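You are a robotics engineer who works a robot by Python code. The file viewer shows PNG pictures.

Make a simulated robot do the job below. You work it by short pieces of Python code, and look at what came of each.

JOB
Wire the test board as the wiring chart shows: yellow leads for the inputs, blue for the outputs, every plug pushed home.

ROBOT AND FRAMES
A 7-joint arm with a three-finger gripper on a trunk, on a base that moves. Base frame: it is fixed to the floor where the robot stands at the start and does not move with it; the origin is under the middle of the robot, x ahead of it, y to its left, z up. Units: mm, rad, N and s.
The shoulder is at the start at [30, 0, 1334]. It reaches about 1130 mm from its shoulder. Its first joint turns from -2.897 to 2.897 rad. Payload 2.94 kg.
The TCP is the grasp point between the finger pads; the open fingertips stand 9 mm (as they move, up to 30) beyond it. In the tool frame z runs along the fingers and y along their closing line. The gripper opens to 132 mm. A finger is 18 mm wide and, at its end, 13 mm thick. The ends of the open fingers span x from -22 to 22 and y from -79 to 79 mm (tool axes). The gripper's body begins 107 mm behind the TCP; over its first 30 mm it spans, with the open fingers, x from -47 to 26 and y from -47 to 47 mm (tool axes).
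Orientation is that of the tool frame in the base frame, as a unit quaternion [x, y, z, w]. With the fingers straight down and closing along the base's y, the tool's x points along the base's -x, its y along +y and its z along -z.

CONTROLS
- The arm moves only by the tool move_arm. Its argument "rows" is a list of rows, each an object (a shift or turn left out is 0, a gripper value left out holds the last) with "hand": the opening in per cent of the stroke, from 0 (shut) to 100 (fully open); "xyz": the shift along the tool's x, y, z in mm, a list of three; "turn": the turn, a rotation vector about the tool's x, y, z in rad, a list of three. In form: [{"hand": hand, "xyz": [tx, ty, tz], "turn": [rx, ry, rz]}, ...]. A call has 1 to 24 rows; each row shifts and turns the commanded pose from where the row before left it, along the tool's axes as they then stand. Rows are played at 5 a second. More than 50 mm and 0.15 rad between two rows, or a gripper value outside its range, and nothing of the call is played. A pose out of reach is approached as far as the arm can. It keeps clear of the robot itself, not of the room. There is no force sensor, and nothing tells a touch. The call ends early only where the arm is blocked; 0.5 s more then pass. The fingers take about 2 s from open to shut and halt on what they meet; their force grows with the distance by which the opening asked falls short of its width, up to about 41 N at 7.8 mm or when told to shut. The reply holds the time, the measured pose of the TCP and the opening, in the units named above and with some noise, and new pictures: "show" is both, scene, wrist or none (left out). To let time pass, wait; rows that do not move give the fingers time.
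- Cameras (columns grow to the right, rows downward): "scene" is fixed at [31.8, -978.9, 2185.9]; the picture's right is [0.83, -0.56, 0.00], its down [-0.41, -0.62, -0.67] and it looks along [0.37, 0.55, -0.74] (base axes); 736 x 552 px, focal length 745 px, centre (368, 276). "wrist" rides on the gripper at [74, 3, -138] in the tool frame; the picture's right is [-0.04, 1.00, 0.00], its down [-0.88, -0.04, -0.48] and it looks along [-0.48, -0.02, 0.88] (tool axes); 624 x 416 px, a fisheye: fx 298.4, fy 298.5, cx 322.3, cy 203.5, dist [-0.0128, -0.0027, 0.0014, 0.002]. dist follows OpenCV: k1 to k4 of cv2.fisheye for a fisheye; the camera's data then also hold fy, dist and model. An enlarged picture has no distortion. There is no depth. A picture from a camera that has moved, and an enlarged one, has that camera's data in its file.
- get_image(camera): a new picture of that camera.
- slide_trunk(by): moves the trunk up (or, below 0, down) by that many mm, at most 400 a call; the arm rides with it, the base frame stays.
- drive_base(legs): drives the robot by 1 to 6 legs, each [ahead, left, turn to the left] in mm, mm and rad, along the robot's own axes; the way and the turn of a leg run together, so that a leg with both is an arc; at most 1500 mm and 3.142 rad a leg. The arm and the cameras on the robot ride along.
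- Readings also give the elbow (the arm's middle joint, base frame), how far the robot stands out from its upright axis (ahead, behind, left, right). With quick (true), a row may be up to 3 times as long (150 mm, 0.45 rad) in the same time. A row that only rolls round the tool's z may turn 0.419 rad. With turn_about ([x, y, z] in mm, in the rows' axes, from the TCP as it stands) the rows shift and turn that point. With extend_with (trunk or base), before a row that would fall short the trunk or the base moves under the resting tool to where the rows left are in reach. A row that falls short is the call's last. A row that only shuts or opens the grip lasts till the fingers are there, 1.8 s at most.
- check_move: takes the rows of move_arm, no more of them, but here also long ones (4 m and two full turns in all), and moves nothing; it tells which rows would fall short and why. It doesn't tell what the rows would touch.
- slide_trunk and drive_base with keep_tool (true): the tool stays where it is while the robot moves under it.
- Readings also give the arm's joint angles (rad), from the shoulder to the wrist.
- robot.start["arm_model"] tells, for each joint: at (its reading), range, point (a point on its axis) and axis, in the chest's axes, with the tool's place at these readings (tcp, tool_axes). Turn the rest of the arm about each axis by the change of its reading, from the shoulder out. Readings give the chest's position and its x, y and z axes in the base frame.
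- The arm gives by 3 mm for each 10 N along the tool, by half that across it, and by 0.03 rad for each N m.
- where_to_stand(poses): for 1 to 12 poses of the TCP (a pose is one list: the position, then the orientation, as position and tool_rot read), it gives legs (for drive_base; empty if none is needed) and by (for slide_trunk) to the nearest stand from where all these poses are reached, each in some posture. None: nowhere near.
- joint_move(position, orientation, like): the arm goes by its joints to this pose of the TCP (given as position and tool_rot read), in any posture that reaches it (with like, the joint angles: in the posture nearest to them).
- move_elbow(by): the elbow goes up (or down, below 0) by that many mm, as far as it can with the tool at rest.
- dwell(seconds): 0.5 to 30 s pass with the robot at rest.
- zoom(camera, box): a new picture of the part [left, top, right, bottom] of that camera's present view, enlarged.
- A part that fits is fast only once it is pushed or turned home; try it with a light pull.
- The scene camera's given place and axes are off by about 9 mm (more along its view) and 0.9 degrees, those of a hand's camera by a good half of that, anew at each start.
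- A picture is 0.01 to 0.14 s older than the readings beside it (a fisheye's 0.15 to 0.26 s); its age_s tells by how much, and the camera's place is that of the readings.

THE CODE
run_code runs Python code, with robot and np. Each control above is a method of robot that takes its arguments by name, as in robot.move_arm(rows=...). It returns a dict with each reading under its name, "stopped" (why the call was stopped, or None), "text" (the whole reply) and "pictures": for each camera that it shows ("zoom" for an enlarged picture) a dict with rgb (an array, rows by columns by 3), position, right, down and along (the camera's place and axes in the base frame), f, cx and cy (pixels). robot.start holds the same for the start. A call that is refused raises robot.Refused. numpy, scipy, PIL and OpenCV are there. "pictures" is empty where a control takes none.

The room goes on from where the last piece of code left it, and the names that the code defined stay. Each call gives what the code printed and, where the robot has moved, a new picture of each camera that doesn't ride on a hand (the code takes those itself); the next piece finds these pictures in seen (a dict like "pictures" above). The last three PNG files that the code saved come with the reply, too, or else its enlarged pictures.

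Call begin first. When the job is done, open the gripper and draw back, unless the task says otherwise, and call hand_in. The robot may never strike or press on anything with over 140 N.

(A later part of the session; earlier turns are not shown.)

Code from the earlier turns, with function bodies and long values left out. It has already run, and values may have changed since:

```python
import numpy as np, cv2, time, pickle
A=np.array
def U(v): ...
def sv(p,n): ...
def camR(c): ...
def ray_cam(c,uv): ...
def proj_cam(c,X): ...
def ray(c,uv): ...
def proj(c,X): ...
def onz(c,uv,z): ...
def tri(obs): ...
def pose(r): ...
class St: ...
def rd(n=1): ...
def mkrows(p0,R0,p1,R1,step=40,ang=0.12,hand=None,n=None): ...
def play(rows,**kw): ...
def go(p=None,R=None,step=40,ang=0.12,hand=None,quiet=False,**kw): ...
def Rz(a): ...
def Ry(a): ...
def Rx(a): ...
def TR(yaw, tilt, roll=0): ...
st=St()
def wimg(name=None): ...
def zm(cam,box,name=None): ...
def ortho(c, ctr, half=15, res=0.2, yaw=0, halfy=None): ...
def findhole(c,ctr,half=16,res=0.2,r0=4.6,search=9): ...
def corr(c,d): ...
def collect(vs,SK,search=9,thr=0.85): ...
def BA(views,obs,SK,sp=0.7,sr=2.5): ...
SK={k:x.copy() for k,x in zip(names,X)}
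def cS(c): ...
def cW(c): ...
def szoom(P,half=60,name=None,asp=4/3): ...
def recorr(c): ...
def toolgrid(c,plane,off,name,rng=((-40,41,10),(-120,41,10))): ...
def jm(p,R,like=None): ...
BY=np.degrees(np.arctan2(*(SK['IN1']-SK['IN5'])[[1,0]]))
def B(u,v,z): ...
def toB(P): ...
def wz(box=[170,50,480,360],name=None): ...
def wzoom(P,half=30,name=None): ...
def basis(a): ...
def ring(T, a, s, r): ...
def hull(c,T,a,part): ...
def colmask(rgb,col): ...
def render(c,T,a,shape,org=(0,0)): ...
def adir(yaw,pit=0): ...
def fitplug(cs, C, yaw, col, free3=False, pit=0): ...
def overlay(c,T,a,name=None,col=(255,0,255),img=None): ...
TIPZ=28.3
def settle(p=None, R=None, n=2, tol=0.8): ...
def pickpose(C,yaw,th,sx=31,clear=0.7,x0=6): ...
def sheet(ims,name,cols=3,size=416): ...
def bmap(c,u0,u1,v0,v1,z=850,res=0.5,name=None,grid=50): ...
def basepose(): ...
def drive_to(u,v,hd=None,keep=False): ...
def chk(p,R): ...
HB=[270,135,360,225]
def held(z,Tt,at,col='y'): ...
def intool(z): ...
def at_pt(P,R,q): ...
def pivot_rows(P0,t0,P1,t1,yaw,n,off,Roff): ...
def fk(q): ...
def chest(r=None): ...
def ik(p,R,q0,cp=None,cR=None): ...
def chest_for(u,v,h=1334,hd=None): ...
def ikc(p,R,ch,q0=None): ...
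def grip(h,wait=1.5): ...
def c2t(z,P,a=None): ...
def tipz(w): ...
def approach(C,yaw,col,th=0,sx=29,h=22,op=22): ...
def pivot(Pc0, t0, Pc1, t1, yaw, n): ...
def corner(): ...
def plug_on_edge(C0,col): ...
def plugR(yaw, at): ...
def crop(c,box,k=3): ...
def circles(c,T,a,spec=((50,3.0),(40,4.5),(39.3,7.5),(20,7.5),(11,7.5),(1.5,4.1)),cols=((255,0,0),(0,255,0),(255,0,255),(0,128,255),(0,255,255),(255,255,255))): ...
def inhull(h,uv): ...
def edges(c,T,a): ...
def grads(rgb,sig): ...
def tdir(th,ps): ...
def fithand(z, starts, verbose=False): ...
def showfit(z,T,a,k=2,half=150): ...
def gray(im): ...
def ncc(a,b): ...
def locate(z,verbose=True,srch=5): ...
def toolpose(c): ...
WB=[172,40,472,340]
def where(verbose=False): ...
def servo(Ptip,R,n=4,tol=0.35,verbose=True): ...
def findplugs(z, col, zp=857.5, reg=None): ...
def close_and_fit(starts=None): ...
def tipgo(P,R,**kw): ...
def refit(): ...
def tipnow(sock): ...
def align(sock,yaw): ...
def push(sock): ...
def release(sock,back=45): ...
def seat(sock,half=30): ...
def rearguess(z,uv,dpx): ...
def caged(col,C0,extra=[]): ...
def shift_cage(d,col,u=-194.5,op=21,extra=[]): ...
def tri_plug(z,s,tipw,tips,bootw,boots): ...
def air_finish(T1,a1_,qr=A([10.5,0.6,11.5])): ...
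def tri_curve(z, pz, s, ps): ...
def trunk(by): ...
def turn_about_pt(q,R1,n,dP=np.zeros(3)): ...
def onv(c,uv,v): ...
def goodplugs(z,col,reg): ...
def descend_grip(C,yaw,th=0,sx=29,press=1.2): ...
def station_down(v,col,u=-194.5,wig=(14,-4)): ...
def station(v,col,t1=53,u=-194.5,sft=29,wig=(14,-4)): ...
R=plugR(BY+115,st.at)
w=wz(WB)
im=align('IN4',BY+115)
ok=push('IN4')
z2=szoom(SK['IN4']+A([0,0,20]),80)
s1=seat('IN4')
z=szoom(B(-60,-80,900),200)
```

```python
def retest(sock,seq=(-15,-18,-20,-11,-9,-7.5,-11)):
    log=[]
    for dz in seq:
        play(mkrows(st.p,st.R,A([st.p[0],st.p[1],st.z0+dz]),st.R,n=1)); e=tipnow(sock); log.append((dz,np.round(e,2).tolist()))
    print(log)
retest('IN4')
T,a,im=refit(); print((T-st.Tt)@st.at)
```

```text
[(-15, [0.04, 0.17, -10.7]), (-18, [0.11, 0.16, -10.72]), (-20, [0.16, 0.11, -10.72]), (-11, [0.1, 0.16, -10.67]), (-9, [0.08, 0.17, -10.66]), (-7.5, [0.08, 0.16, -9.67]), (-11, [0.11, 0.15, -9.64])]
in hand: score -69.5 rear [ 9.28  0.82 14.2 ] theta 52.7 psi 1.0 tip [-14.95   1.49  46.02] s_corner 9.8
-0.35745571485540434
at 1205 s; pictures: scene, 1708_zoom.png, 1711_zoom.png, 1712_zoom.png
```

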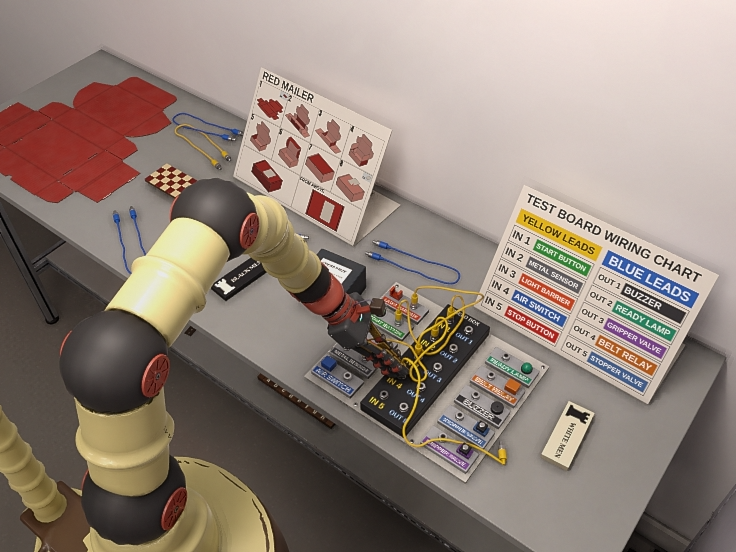

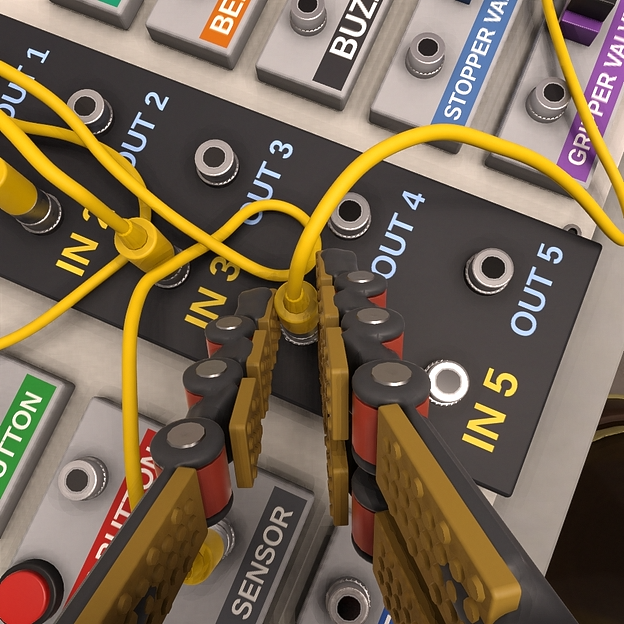

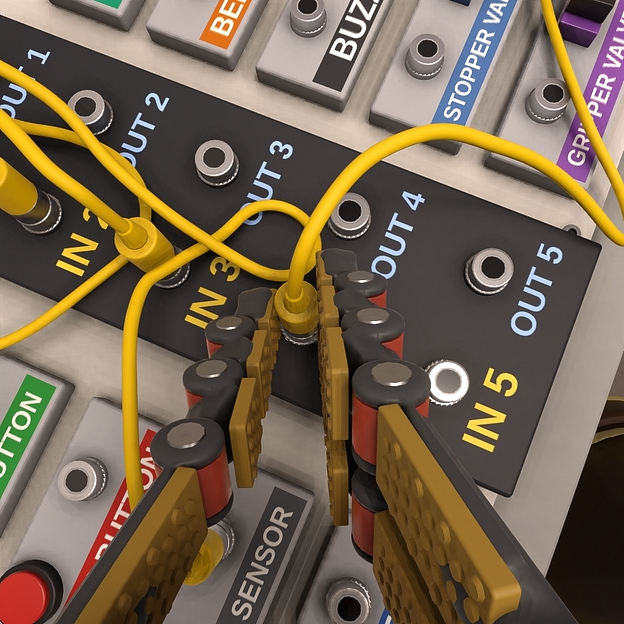

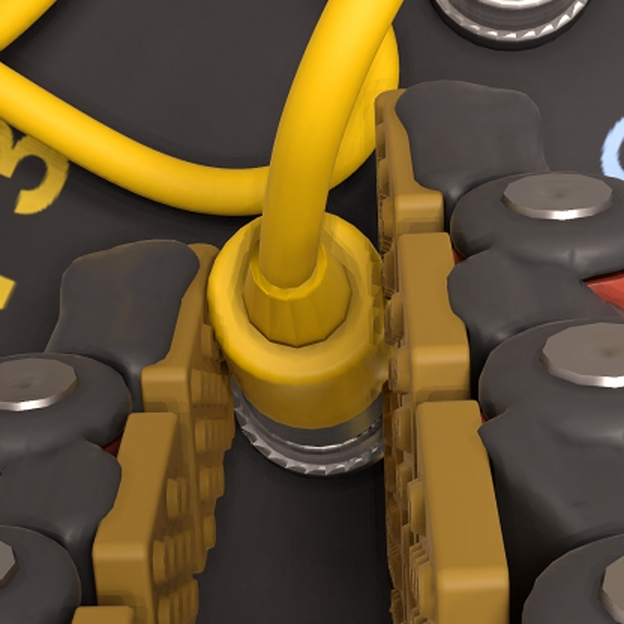

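```python
def push(sock):
    e=tipnow(sock); z0=st.p[2]-e[2]; log=[]; ok=True
    for dz in (0,-3,-6,-9,-12,-15,-18):
        d=np.zeros(3)
        if dz==0 and np.hypot(*e[:2])>0.7: d=-0.6*Rz(BY)@A([e[0],e[1],0])
        play(mkrows(st.p,st.R,A([st.p[0]+d[0],st.p[1]+d[1],z0+dz]),st.R,n=1)); e=tipnow(sock); log.append((dz,np.round(e,1).tolist()))
        if st.stopped or (e[2]-dz>4.5 and e[2]>-2.5) or np.hypot(*e[:2])>2.5: ok=False; break
    if ok and e[2]>-9.8:
        play(mkrows(st.p,st.R,A([st.p[0],st.p[1],z0-21]),st.R,n=1)); e=tipnow(sock); log.append((-21,np.round(e,1).tolist()))
    print(log); st.z0=z0
    if not ok:
        go([st.p[0],st.p[1],z0+5],quiet=True); print('NOT IN'); return False
    eh=e[2]
    play(mkrows(st.p,st.R,A([st.p[0],st.p[1],z0+eh+2.0]),st.R,n=2)); ep=tipnow(sock)[2]
    play(mkrows(st.p,st.R,A([st.p[0],st.p[1],z0+eh-6.5]),st.R,n=2)); e2=tipnow(sock)[2]
    play(mkrows(st.p,st.R,A([st.p[0],st.p[1],z0+eh-1.0]),st.R,n=1)); e3=tipnow(sock)[2]
    T,a,im=refit(); st.im=im; slip=(T-st.Tt)@st.at
    print('home %.1f, under pull %.1f, pushed again %.1f, rest %.1f, slip %.1f'%(eh,ep,e2,e3,slip))
    return abs(ep-eh)<0.6 and abs(e3-eh)<0.4 and eh-slip<-9.3
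retest('IN4',(-15,-18,-11.7))
release('IN4',70); go(st.p+A([0,0,90]),quiet=True)
s1=seat('IN4'); z=szoom(B(-90,-150,870),130)
g=goodplugs(z,'y',(-200,0,-300,-190))
m=bmap(z,-220,20,-340,-100,857,0.4)
sheet([s1,z['rgb'],m],'a.png',3,640)
```

```text
[(-15, [0.15, 0.14, -9.68]), (-18, [0.24, 0.09, -10.71]), (-11.7, [0.2, 0.11, -10.69])]
plug [ -74.75 -226.72  857.5 ] yaw(B) 35.9 -424
at 1212 s; pictures: scene, a.png
```

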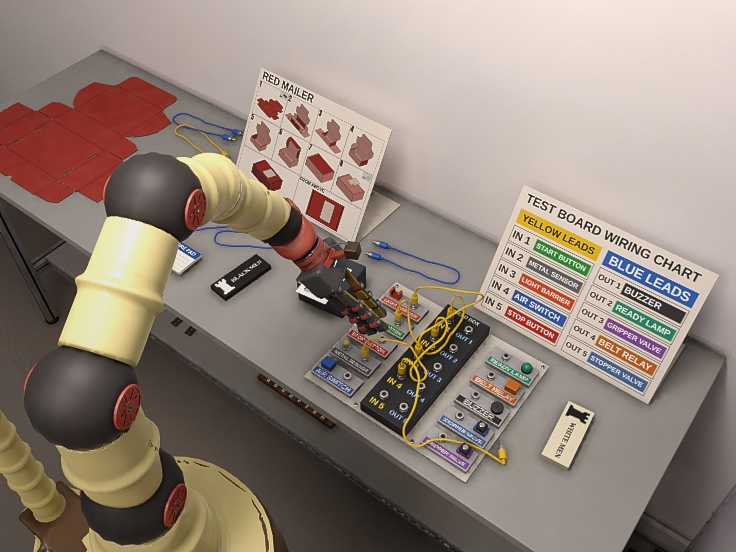

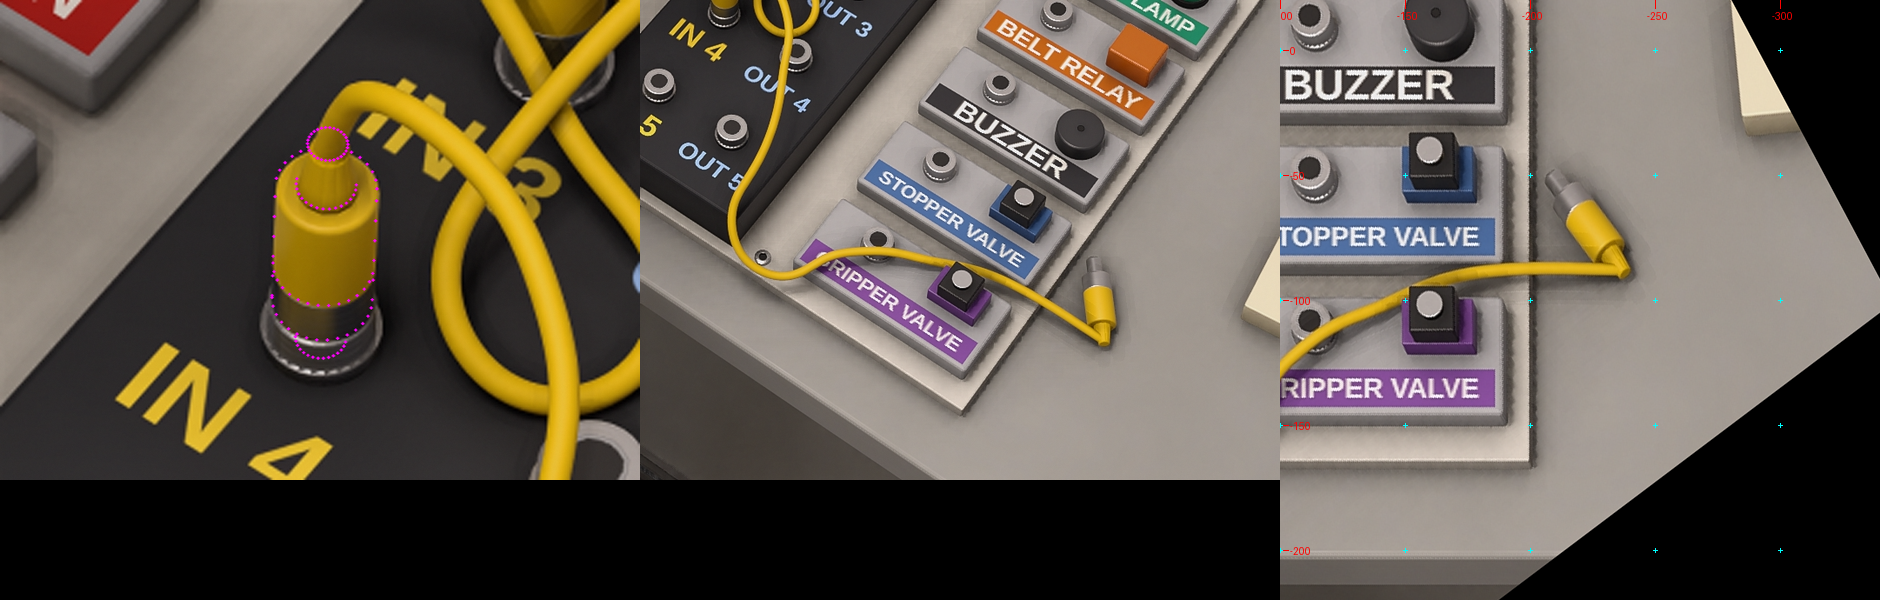

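```python
C,yw=B(-74.75,-226.72,857.5),BY+35.9
go(B(-150,-50,1100),TR(BY+30,0),quiet=True)
go(B(-120,-200,1050),TR(BY-60,0),quiet=True)
grip(22,0.5)
R=TR(yw-180,0)
go(C+A([0,0,110]),R,quiet=True)
settle(C+A([0,0,70]),R,n=1)
z=wzoom(C,50); f=fitplug([z],C,yw,'y'); a=adir(f[1]); print(toB(f[0]),f[1]-BY,f[3],st.last['joint angles'])
w=wimg(); sheet([overlay(z,f[0]+30*a,a),w['rgb']],'a.png',2,640)
```

```text
[ -75.29 -225.16  857.5 ] 36.158815292632795 -315.41607252340964 [0.463, 0.45, 0.808, 1.206, 0.0, 0.668, 2.058]
at 1227 s; pictures: scene, a.png
```

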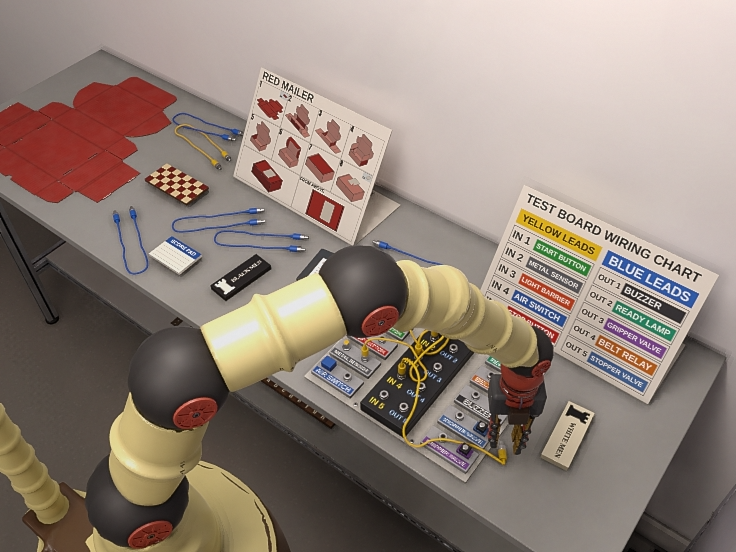

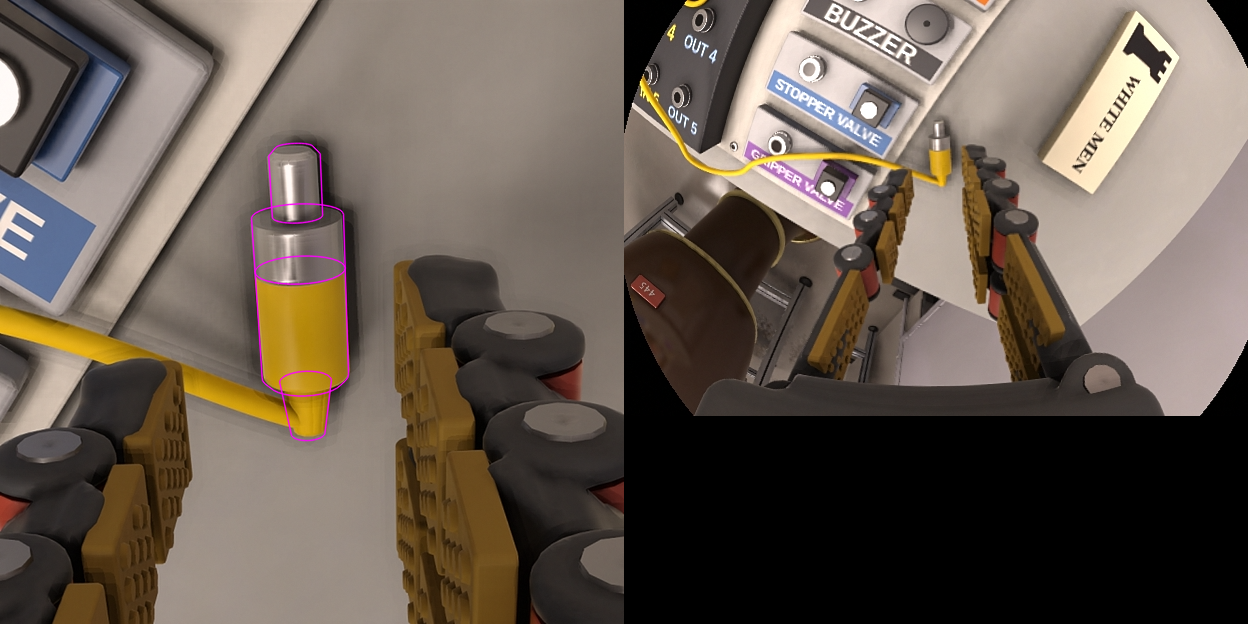

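```python
C=f[0]; yw=f[1]; a=adir(yw); R=TR(yw-180,0); y=R[:,1]
p=C+a*8+3.5*y; p[2]=858.2+tipz(29)
settle(p+A([0,0,22]),R,n=2)
go(st.p-A([0,0,22]),step=6,quiet=True); print(rd(1)[0]-p)
z1=wz(HB)
go(st.p+y*18,step=5,quiet=True); rd(1)
z2=wzoom(C+15*y,45); f2=fitplug([z2],C+15*y,yw,'y'); a2=adir(f2[1]); print(toB(f2[0]),f2[1]-BY,f2[3])
sheet([z1['rgb'],overlay(z2,f2[0]+30*a2,a2)],'a.png',2,640)
```

```text
[0.94 0.2  1.3 ]
[ -70.34 -234.51  857.5 ] 26.259728367163117 -254.78285567455617
at 1236 s; pictures: scene, a.png
```

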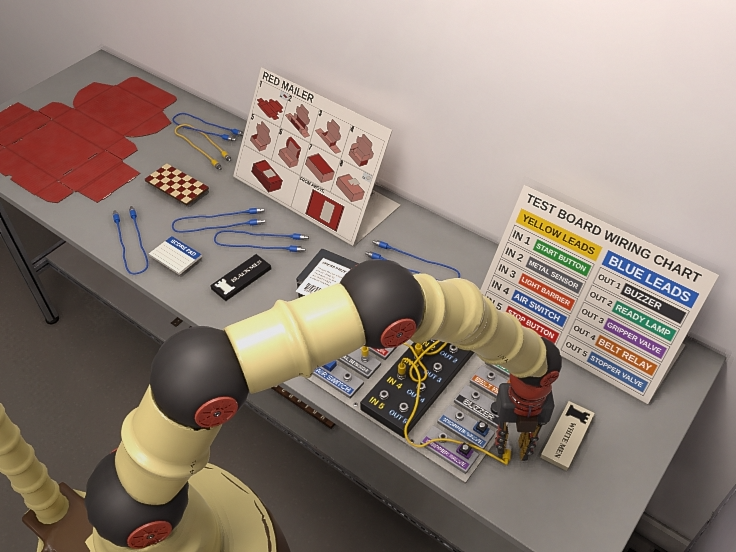

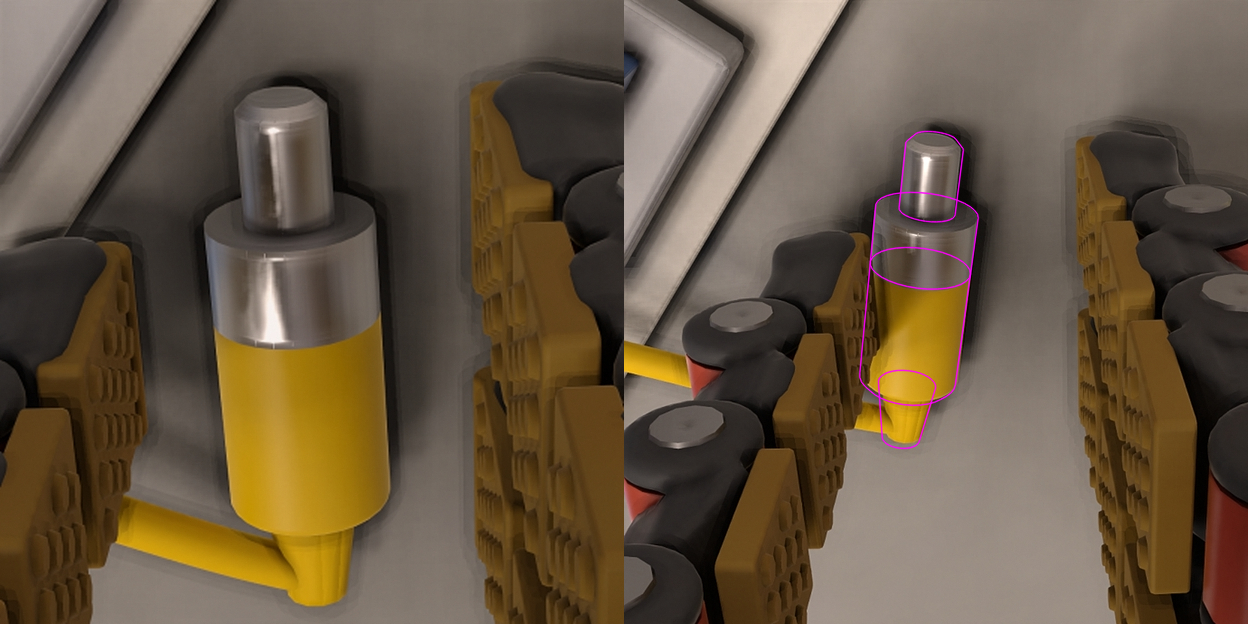

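```python
def rev_grip(C,yw,s=25,press=1.2):
    a=adir(yw); R=TR(yw-180,0)
    p=C+a*(30-s)-R@A([0,0.5,0]); p[2]=850+TIPZ
    settle(p+A([0,0,10]),R,n=1)
    go(st.p-A([0,0,7]),step=5,quiet=True)
    if st.last['opening']>23: grip(15,0.5)
    e=rd(1)[0]-p; z0=st.p[2]-e[2]
    go([st.p[0],st.p[1],z0-press],quiet=True); e=rd(1)[0]-p
    o=grip(0,2.0); go(st.p+A([0,0,10]),step=5,quiet=True); o2=rd(2)[2]
    print('grip err',e,'opening',o,'lifted',o2); return 13<o2<16
ok=rev_grip(f2[0],f2[1]); print(ok)
if ok: go(st.p+A([0,0,70]),step=15,quiet=True)
z=wz(HB); w=wimg(); sheet([z['rgb'],w['rgb']],'a.png',2,640)
```

```text
grip err [-0.62 -0.87  1.  ] opening 14.7 lifted 14.7
True
at 1250 s; pictures: scene, a.png
```

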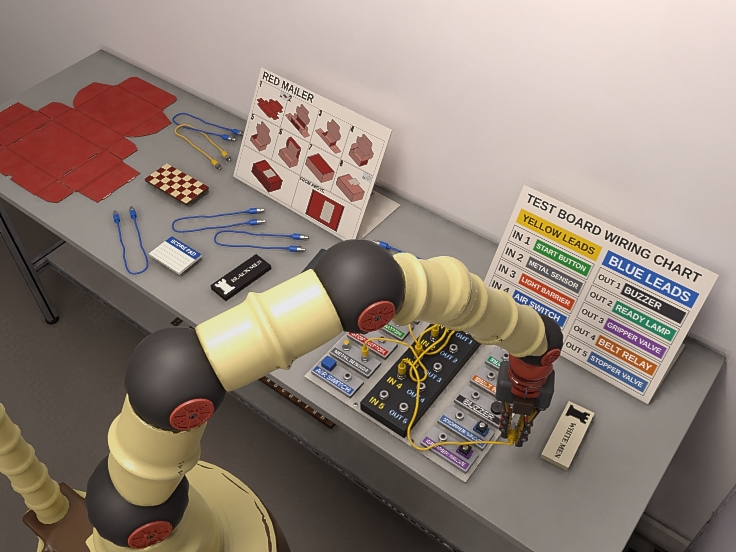

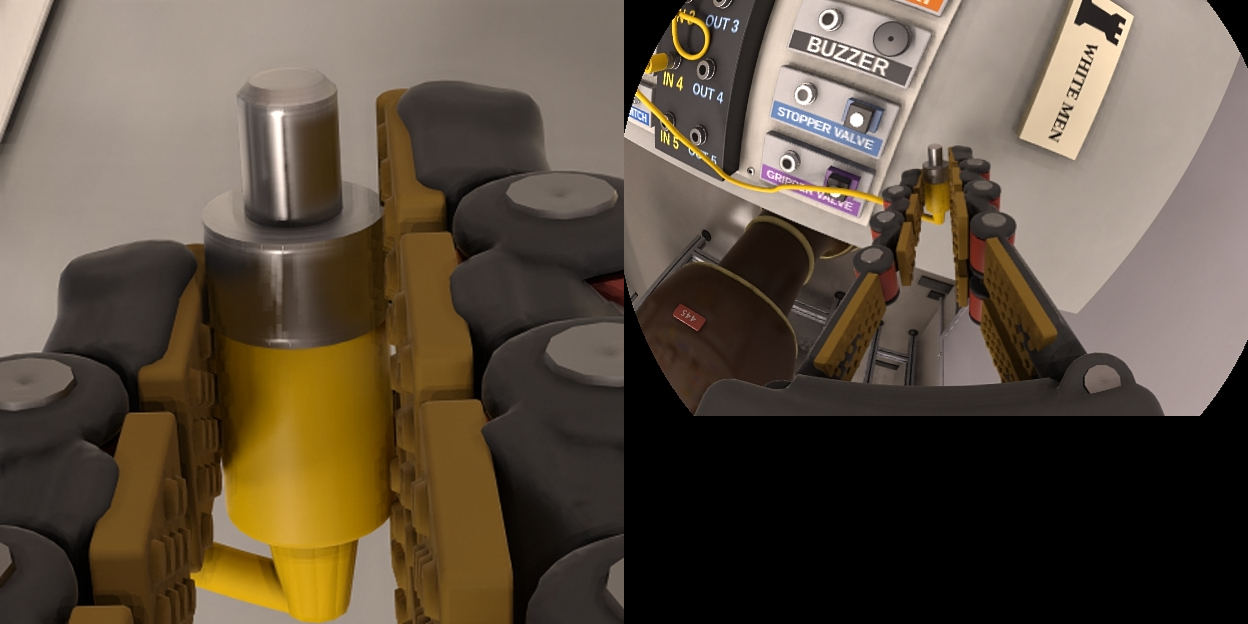

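```python
go(B(-150,-200,1040),TR(BY-140,0),step=25,quiet=True)
go(B(-260,-50,1130),TR(BY-120,0),step=25,quiet=True)
go(B(-260,130,1130),TR(BY-100,0),step=25,quiet=True)
go(B(-160,300,1000),TR(BY-90,0),step=25,quiet=True)
go(B(-140,345,910),TR(BY-90,0),step=20,quiet=True)
print(rd(1)[2],st.last['joint angles'])
z=szoom(B(-100,180,890),220); w=wimg(); sheet([z['rgb'],w['rgb']],'a.png',2,700)
```

```text
14.7 [-0.536, 0.398, 0.841, 1.335, -0.005, 0.559, 2.122]
at 1263 s; pictures: scene, a.png
```

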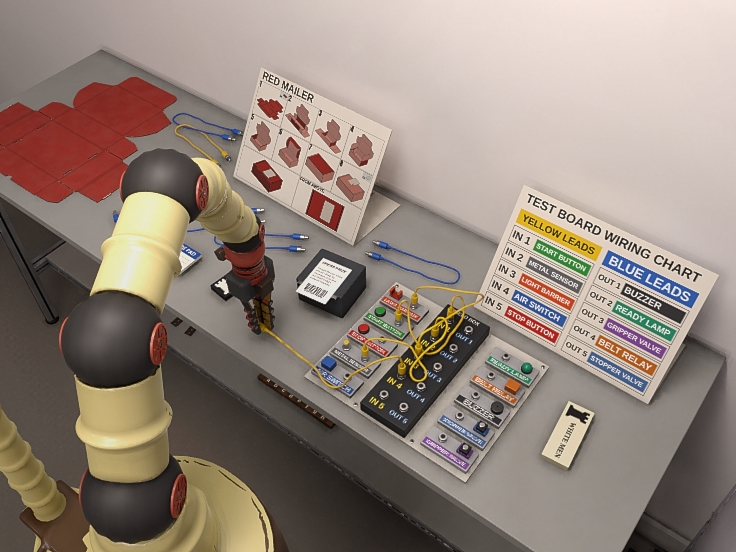

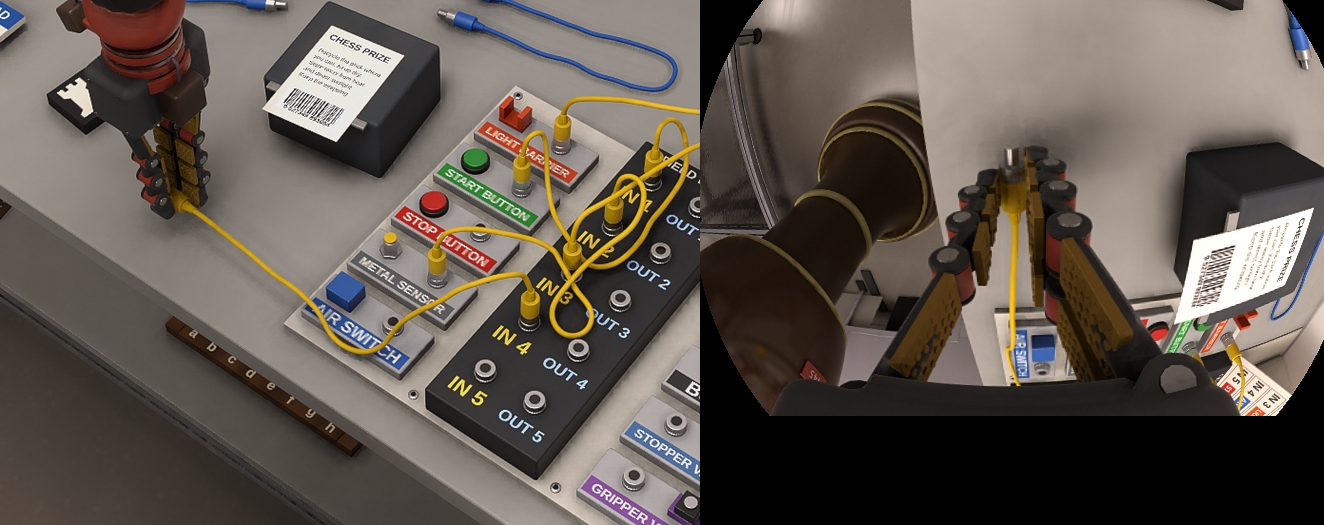

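```python
def setdown(u,v,hd):
    settle(B(u,v,850+TIPZ+6),TR(hd,0),n=1)
    e=rd(1)[0][2]-(850+TIPZ+0.8); go(st.p-A([0,0,e]),step=3,quiet=True)
    grip(15,1.2); grip(20,0.5); go(st.p+A([0,0,50]),step=12,quiet=True)
setdown(-140,340,BY-90)
go(B(-140,340,960),TR(BY,0),quiet=True); go(B(-140,340,960),TR(BY+90,0),quiet=True); rd(1)
z=wzoom(B(-140,335,857),70)
g=goodplugs(z,'y',(-190,-90,280,400)); w=wimg()
sheet([z['rgb'],w['rgb']],'a.png',2,640)
```

```text
plug [-139.66  310.79  857.5 ] yaw(B) 87.4 -435
at 1280 s; pictures: scene, a.png
```

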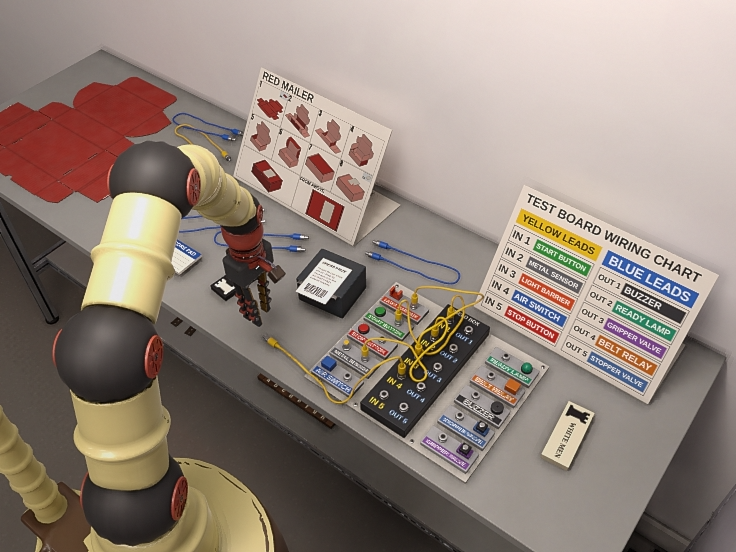

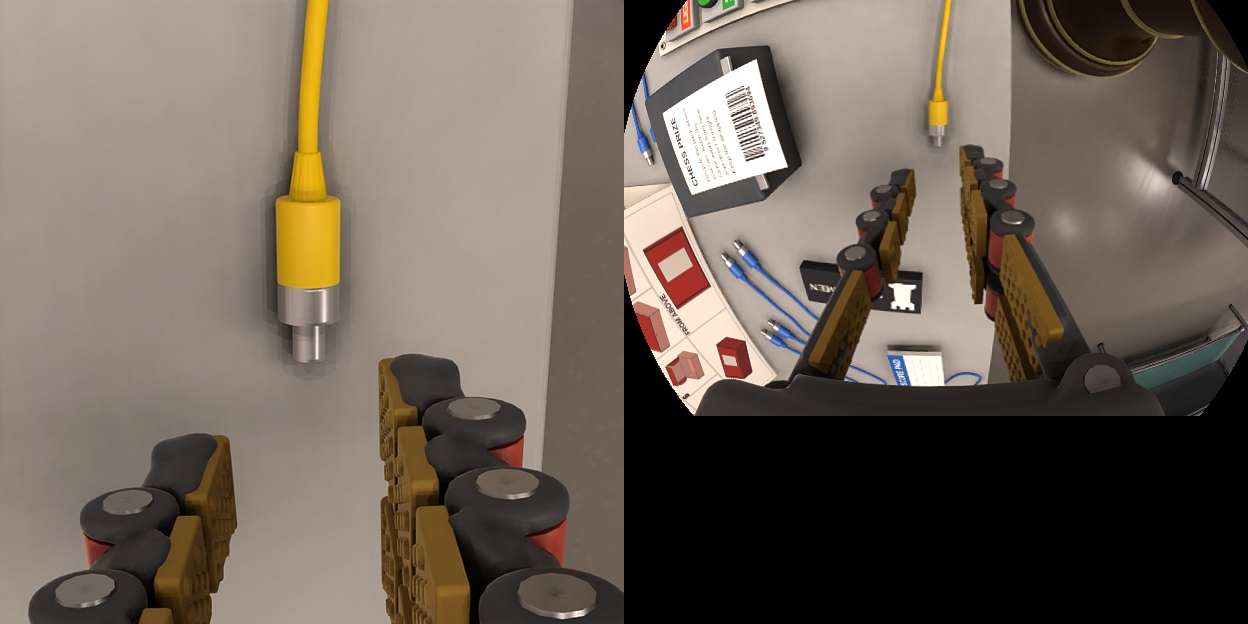

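```python
C,yw=g[0][0],g[0][1]
C,yw,z,im=approach(C,yw,'y',0,33)
ok=descend_grip(C,yw,0,33); print(ok)
if ok:
    go(st.p+A([0,0,8]),step=10,quiet=True)
    go(B(-190,305,893),TR(BY+100,0),step=12,quiet=True)
print(rd(1)[2]); w=wimg(); z=szoom(B(-130,180,870),170)
sheet([w['rgb'],z['rgb']],'a.png',2,700)
```

```text
refit [-139.79  311.89  857.5 ] 87.2 shift [-0.48  0.99  0.  ] -392 q [-0.489, 0.4, 0.831, 1.388, 0.009, 0.524, -1.037]
grip err [-0.79  1.2   2.  ] [0.01 1.   0.4 ] opening 14.8 lifted 14.8
True
14.8
at 1300 s; pictures: scene, a.png
```

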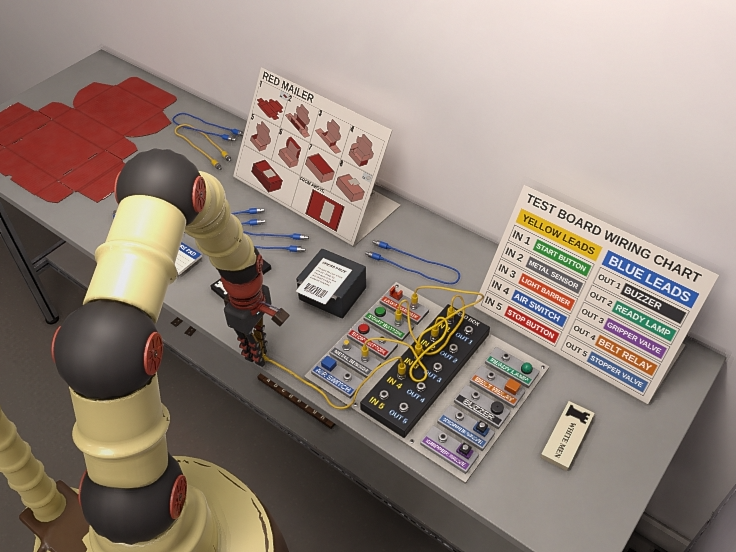

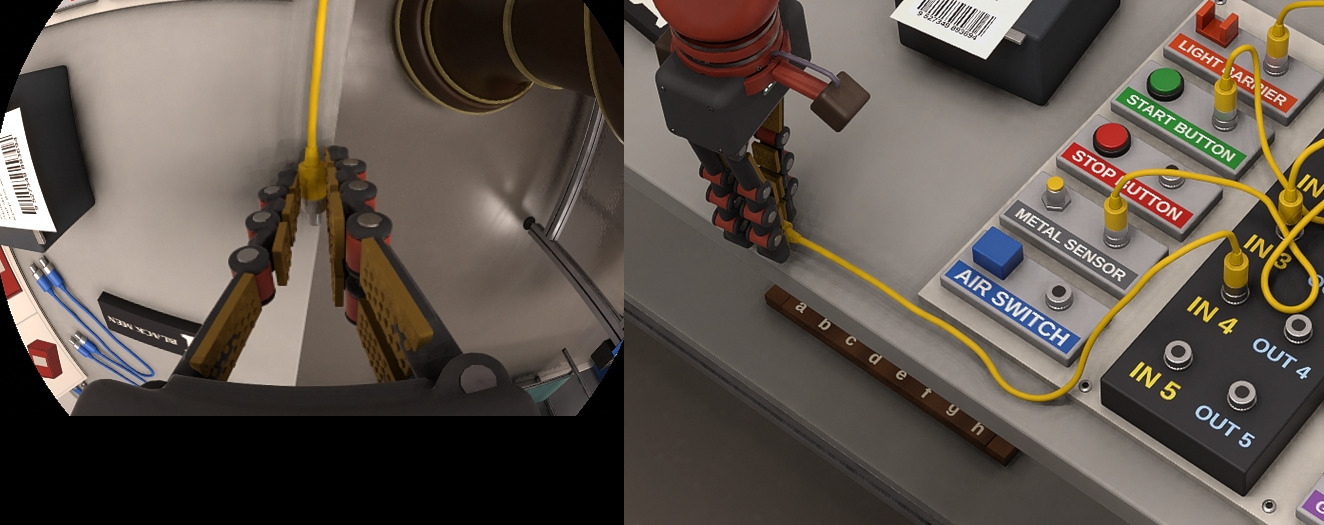

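```python
d,im0,im=station(305,'y',wig=(8,-2))
z=szoom(B(-130,180,870),170)
sheet([im0,im,z['rgb']],'a.png',3,560)
```

```text
corner [-194.64  305.97  852.01]
open 18.9
plug [-190.36  305.81  857.5 ] 99.3 -389 tool [10.64 -1.23 22.41] [-0.99  0.16 -0.  ] s_foot 28.1
corner [-196.57  305.1   852.61] [-0.054, 0.211, 1.515, 1.089, 1.389, 0.944, -2.738]
in hand: score -76.1 rear [14.43 -1.84 10.33] theta 53.2 psi 8.5 tip [-9.24  4.04 42.03] s_corner 3.3
shift forward by -5.4
at 1313 s; pictures: scene, a.png
```

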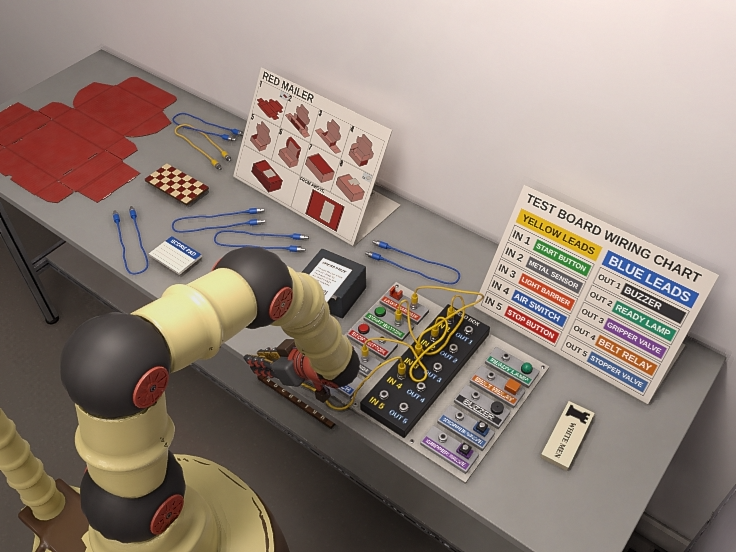

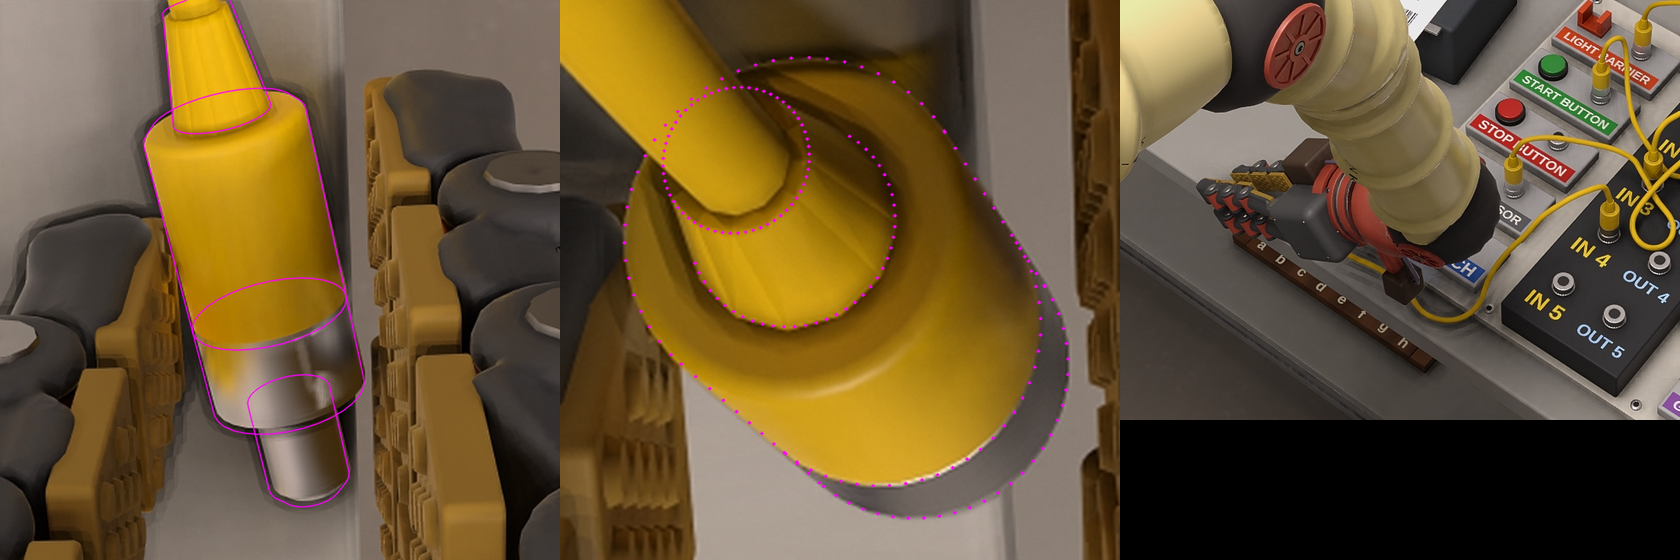

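```python
d,im=shift_cage(-5.0,'y',op=21)
ims=[im]
if abs(d)<3:
    ims.append(close_and_fit()); go(st.p+A([0,0,50]),step=15,quiet=True)
sheet(ims,'a.png',2,560)
```

```text
[-196.22  300.16  851.13]
in hand: score -80.2 rear [10.64 -1.2  14.71] theta 53.1 psi 8.5 tip [-13.09   4.74  46.36] s_corner 9.0
shift forward by 0.4
closed 14.7 lifted 14.7
in hand: score -64.6 rear [ 9.61  0.5  16.9 ] theta 53.0 psi 1.4 tip [-14.43   1.48  48.86] s_corner 11.9
at 1323 s; pictures: scene, a.png
```

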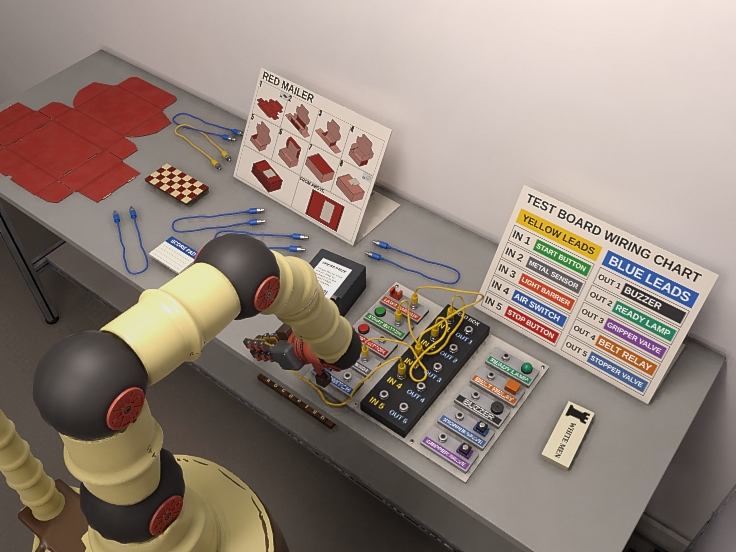

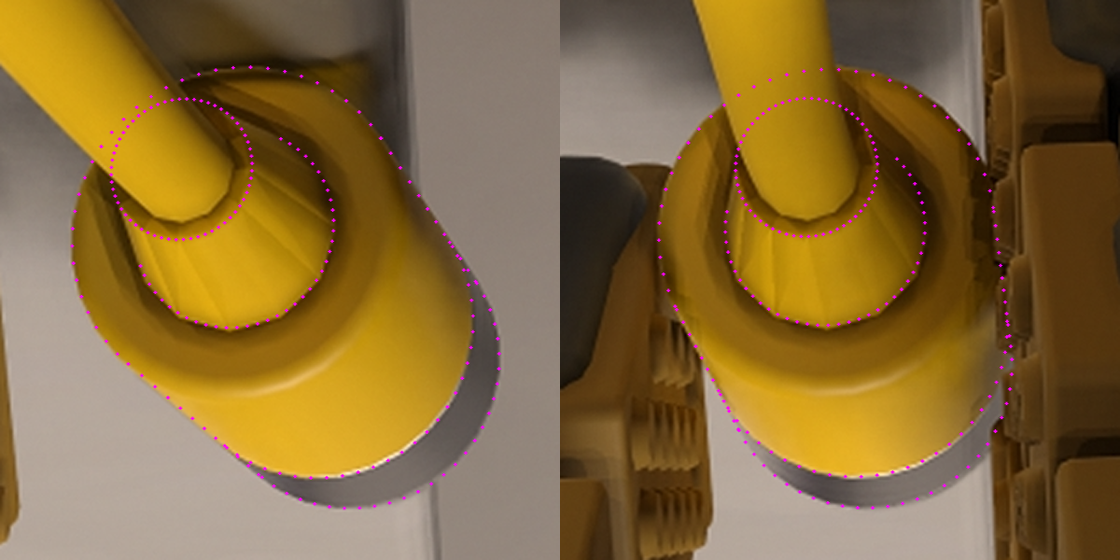

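```python
R=plugR(BY+70,st.at)
tipgo(B(-170,260,970),TR(BY+85,10),step=25,quiet=True)
tipgo(B(-130,200,990),R,step=25,quiet=True)
tipgo(SK['AIR']+A([0,0,70]),R,step=15,quiet=True)
print(rd(1)[2],st.last['joint angles'])
w=wimg(); z=szoom(B(-100,80,910),150)
sheet([w['rgb'],z['rgb']],'a.png',2,800)
```

```text
14.7 [-0.394, 0.431, 0.803, 1.23, -0.515, 1.185, -0.487]
at 1329 s; pictures: scene, a.png
```

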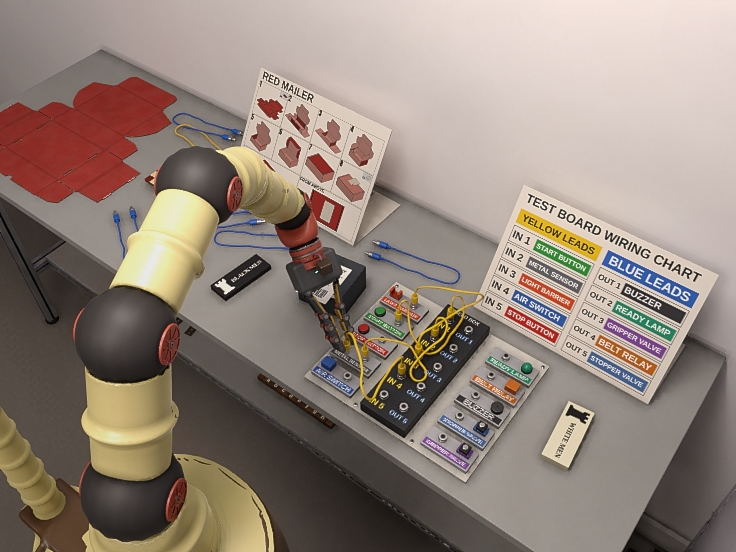

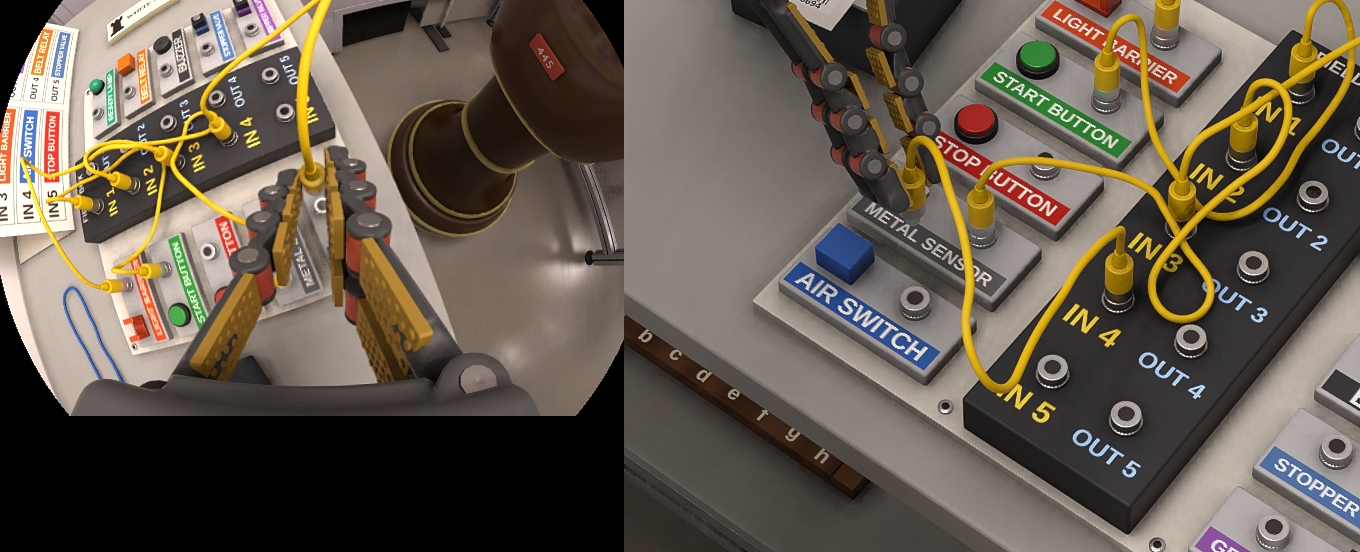

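```python
ims=[]
for h in (105,140):
    tipgo(SK['AIR']+A([0,0,60]),plugR(BY+h,st.at),step=15,quiet=True); rd(1)
    w=wimg(); z=szoom(B(-100,50,950),170); ims+=[w['rgb'],z['rgb']]
print(st.last['joint angles'])
sheet(ims,'a.png',2,700)
```

```text
[-0.449, -0.049, 1.122, 1.66, -1.435, 0.579, -0.663]
at 1334 s; pictures: scene, a.png
```

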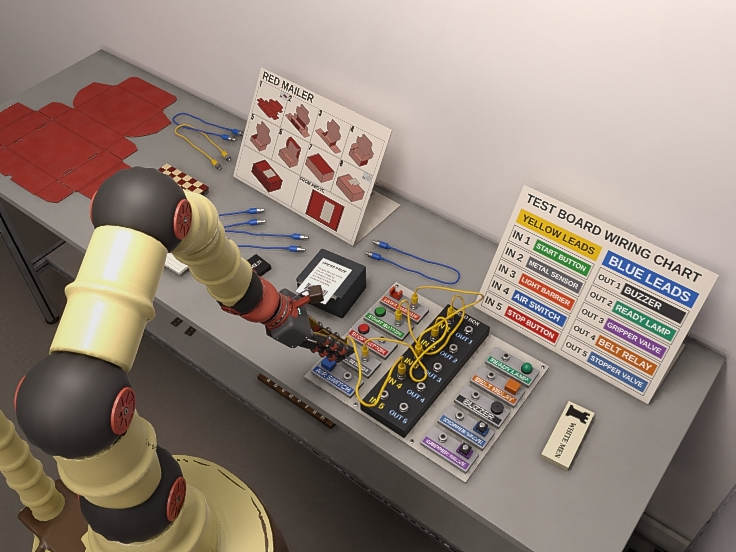

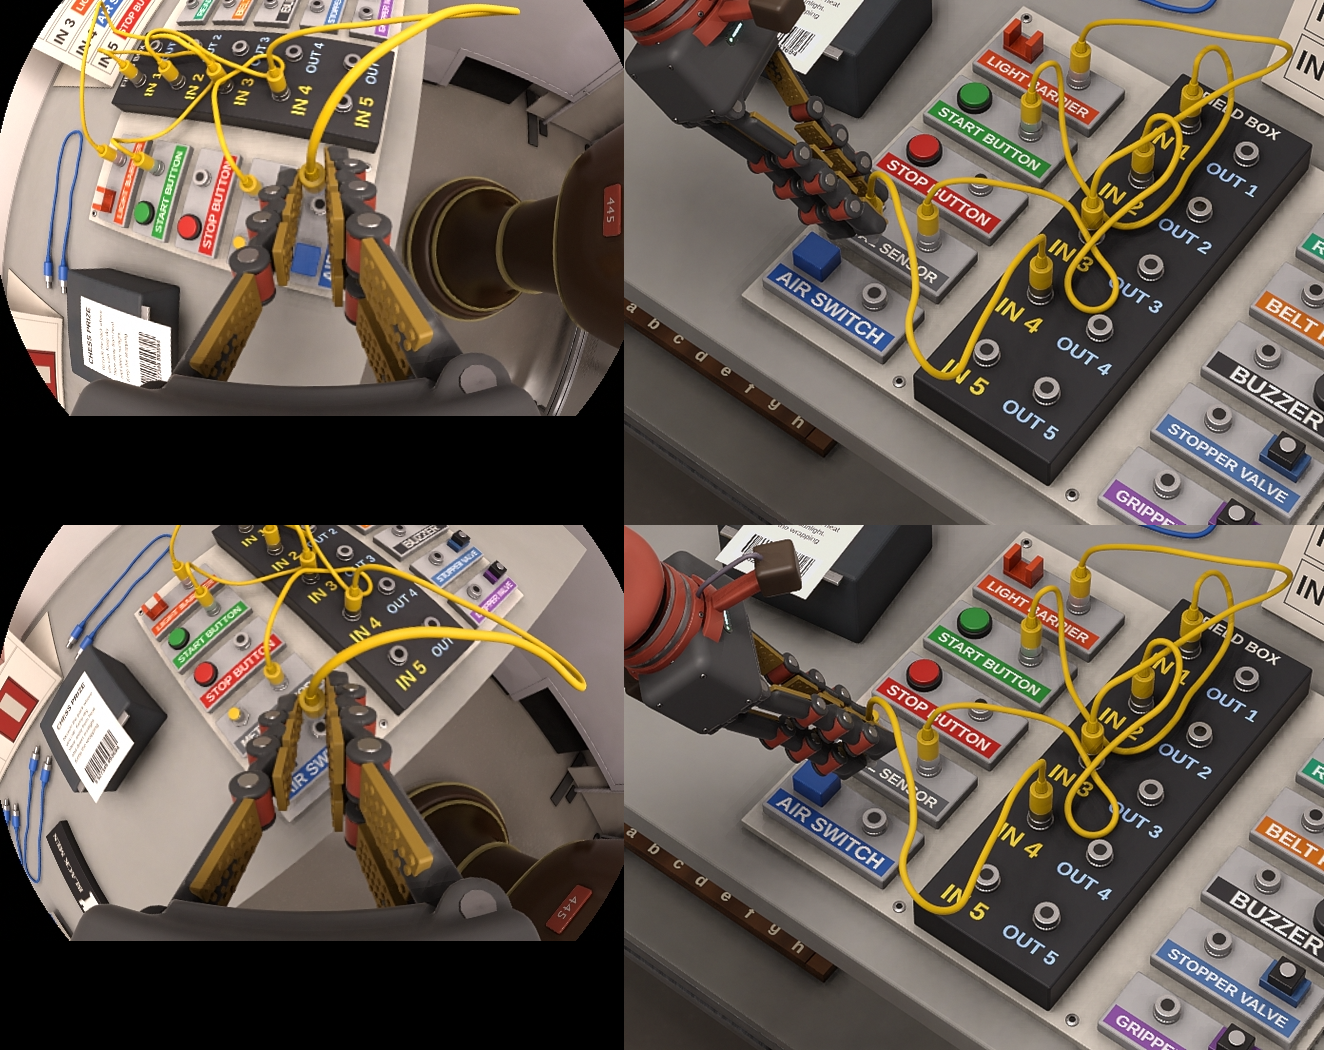

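```python
tipgo(SK['AIR']+A([0,0,50]),plugR(BY+100,st.at),step=15,quiet=True)
tipgo(SK['AIR']+A([0,0,30]),st.R,step=15,quiet=True)
im=align('AIR',BY+100)
ok=push('AIR'); print(ok)
z2=szoom(SK['AIR']+A([0,0,20]),80)
if ok:
    release('AIR',70); go(st.p+A([0,0,60]),quiet=True)
s1=seat('AIR'); z=szoom(B(-60,20,920),200)
sheet([im,s1,z['rgb']],'a.png',3,640)
```

```text
in hand: score -77.0 rear [10.26  0.65 15.66] theta 53.0 psi 1.2 tip [-13.83   1.5   47.58] s_corner 10.5
aligned [-0.03 -0.16  0.21]
[(0, [0.2, 0.1, 0.4]), (-3, [0.1, 0.0, -2.1]), (-6, [0.1, 0.1, -4.5]), (-9, [0.1, 0.1, -5.9]), (-12, [0.1, 0.1, -7.1]), (-15, [0.1, 0.1, -11.2]), (-18, [0.1, 0.1, -11.1])]
in hand: score -74.5 rear [10.31  0.65 15.5 ] theta 52.9 psi 1.1 tip [-13.83   1.38  47.39] s_corner 10.3
home -11.1, under pull -11.1, pushed again -11.2, rest -11.1, slip -0.2
True
at 1356 s; pictures: scene, a.png
```

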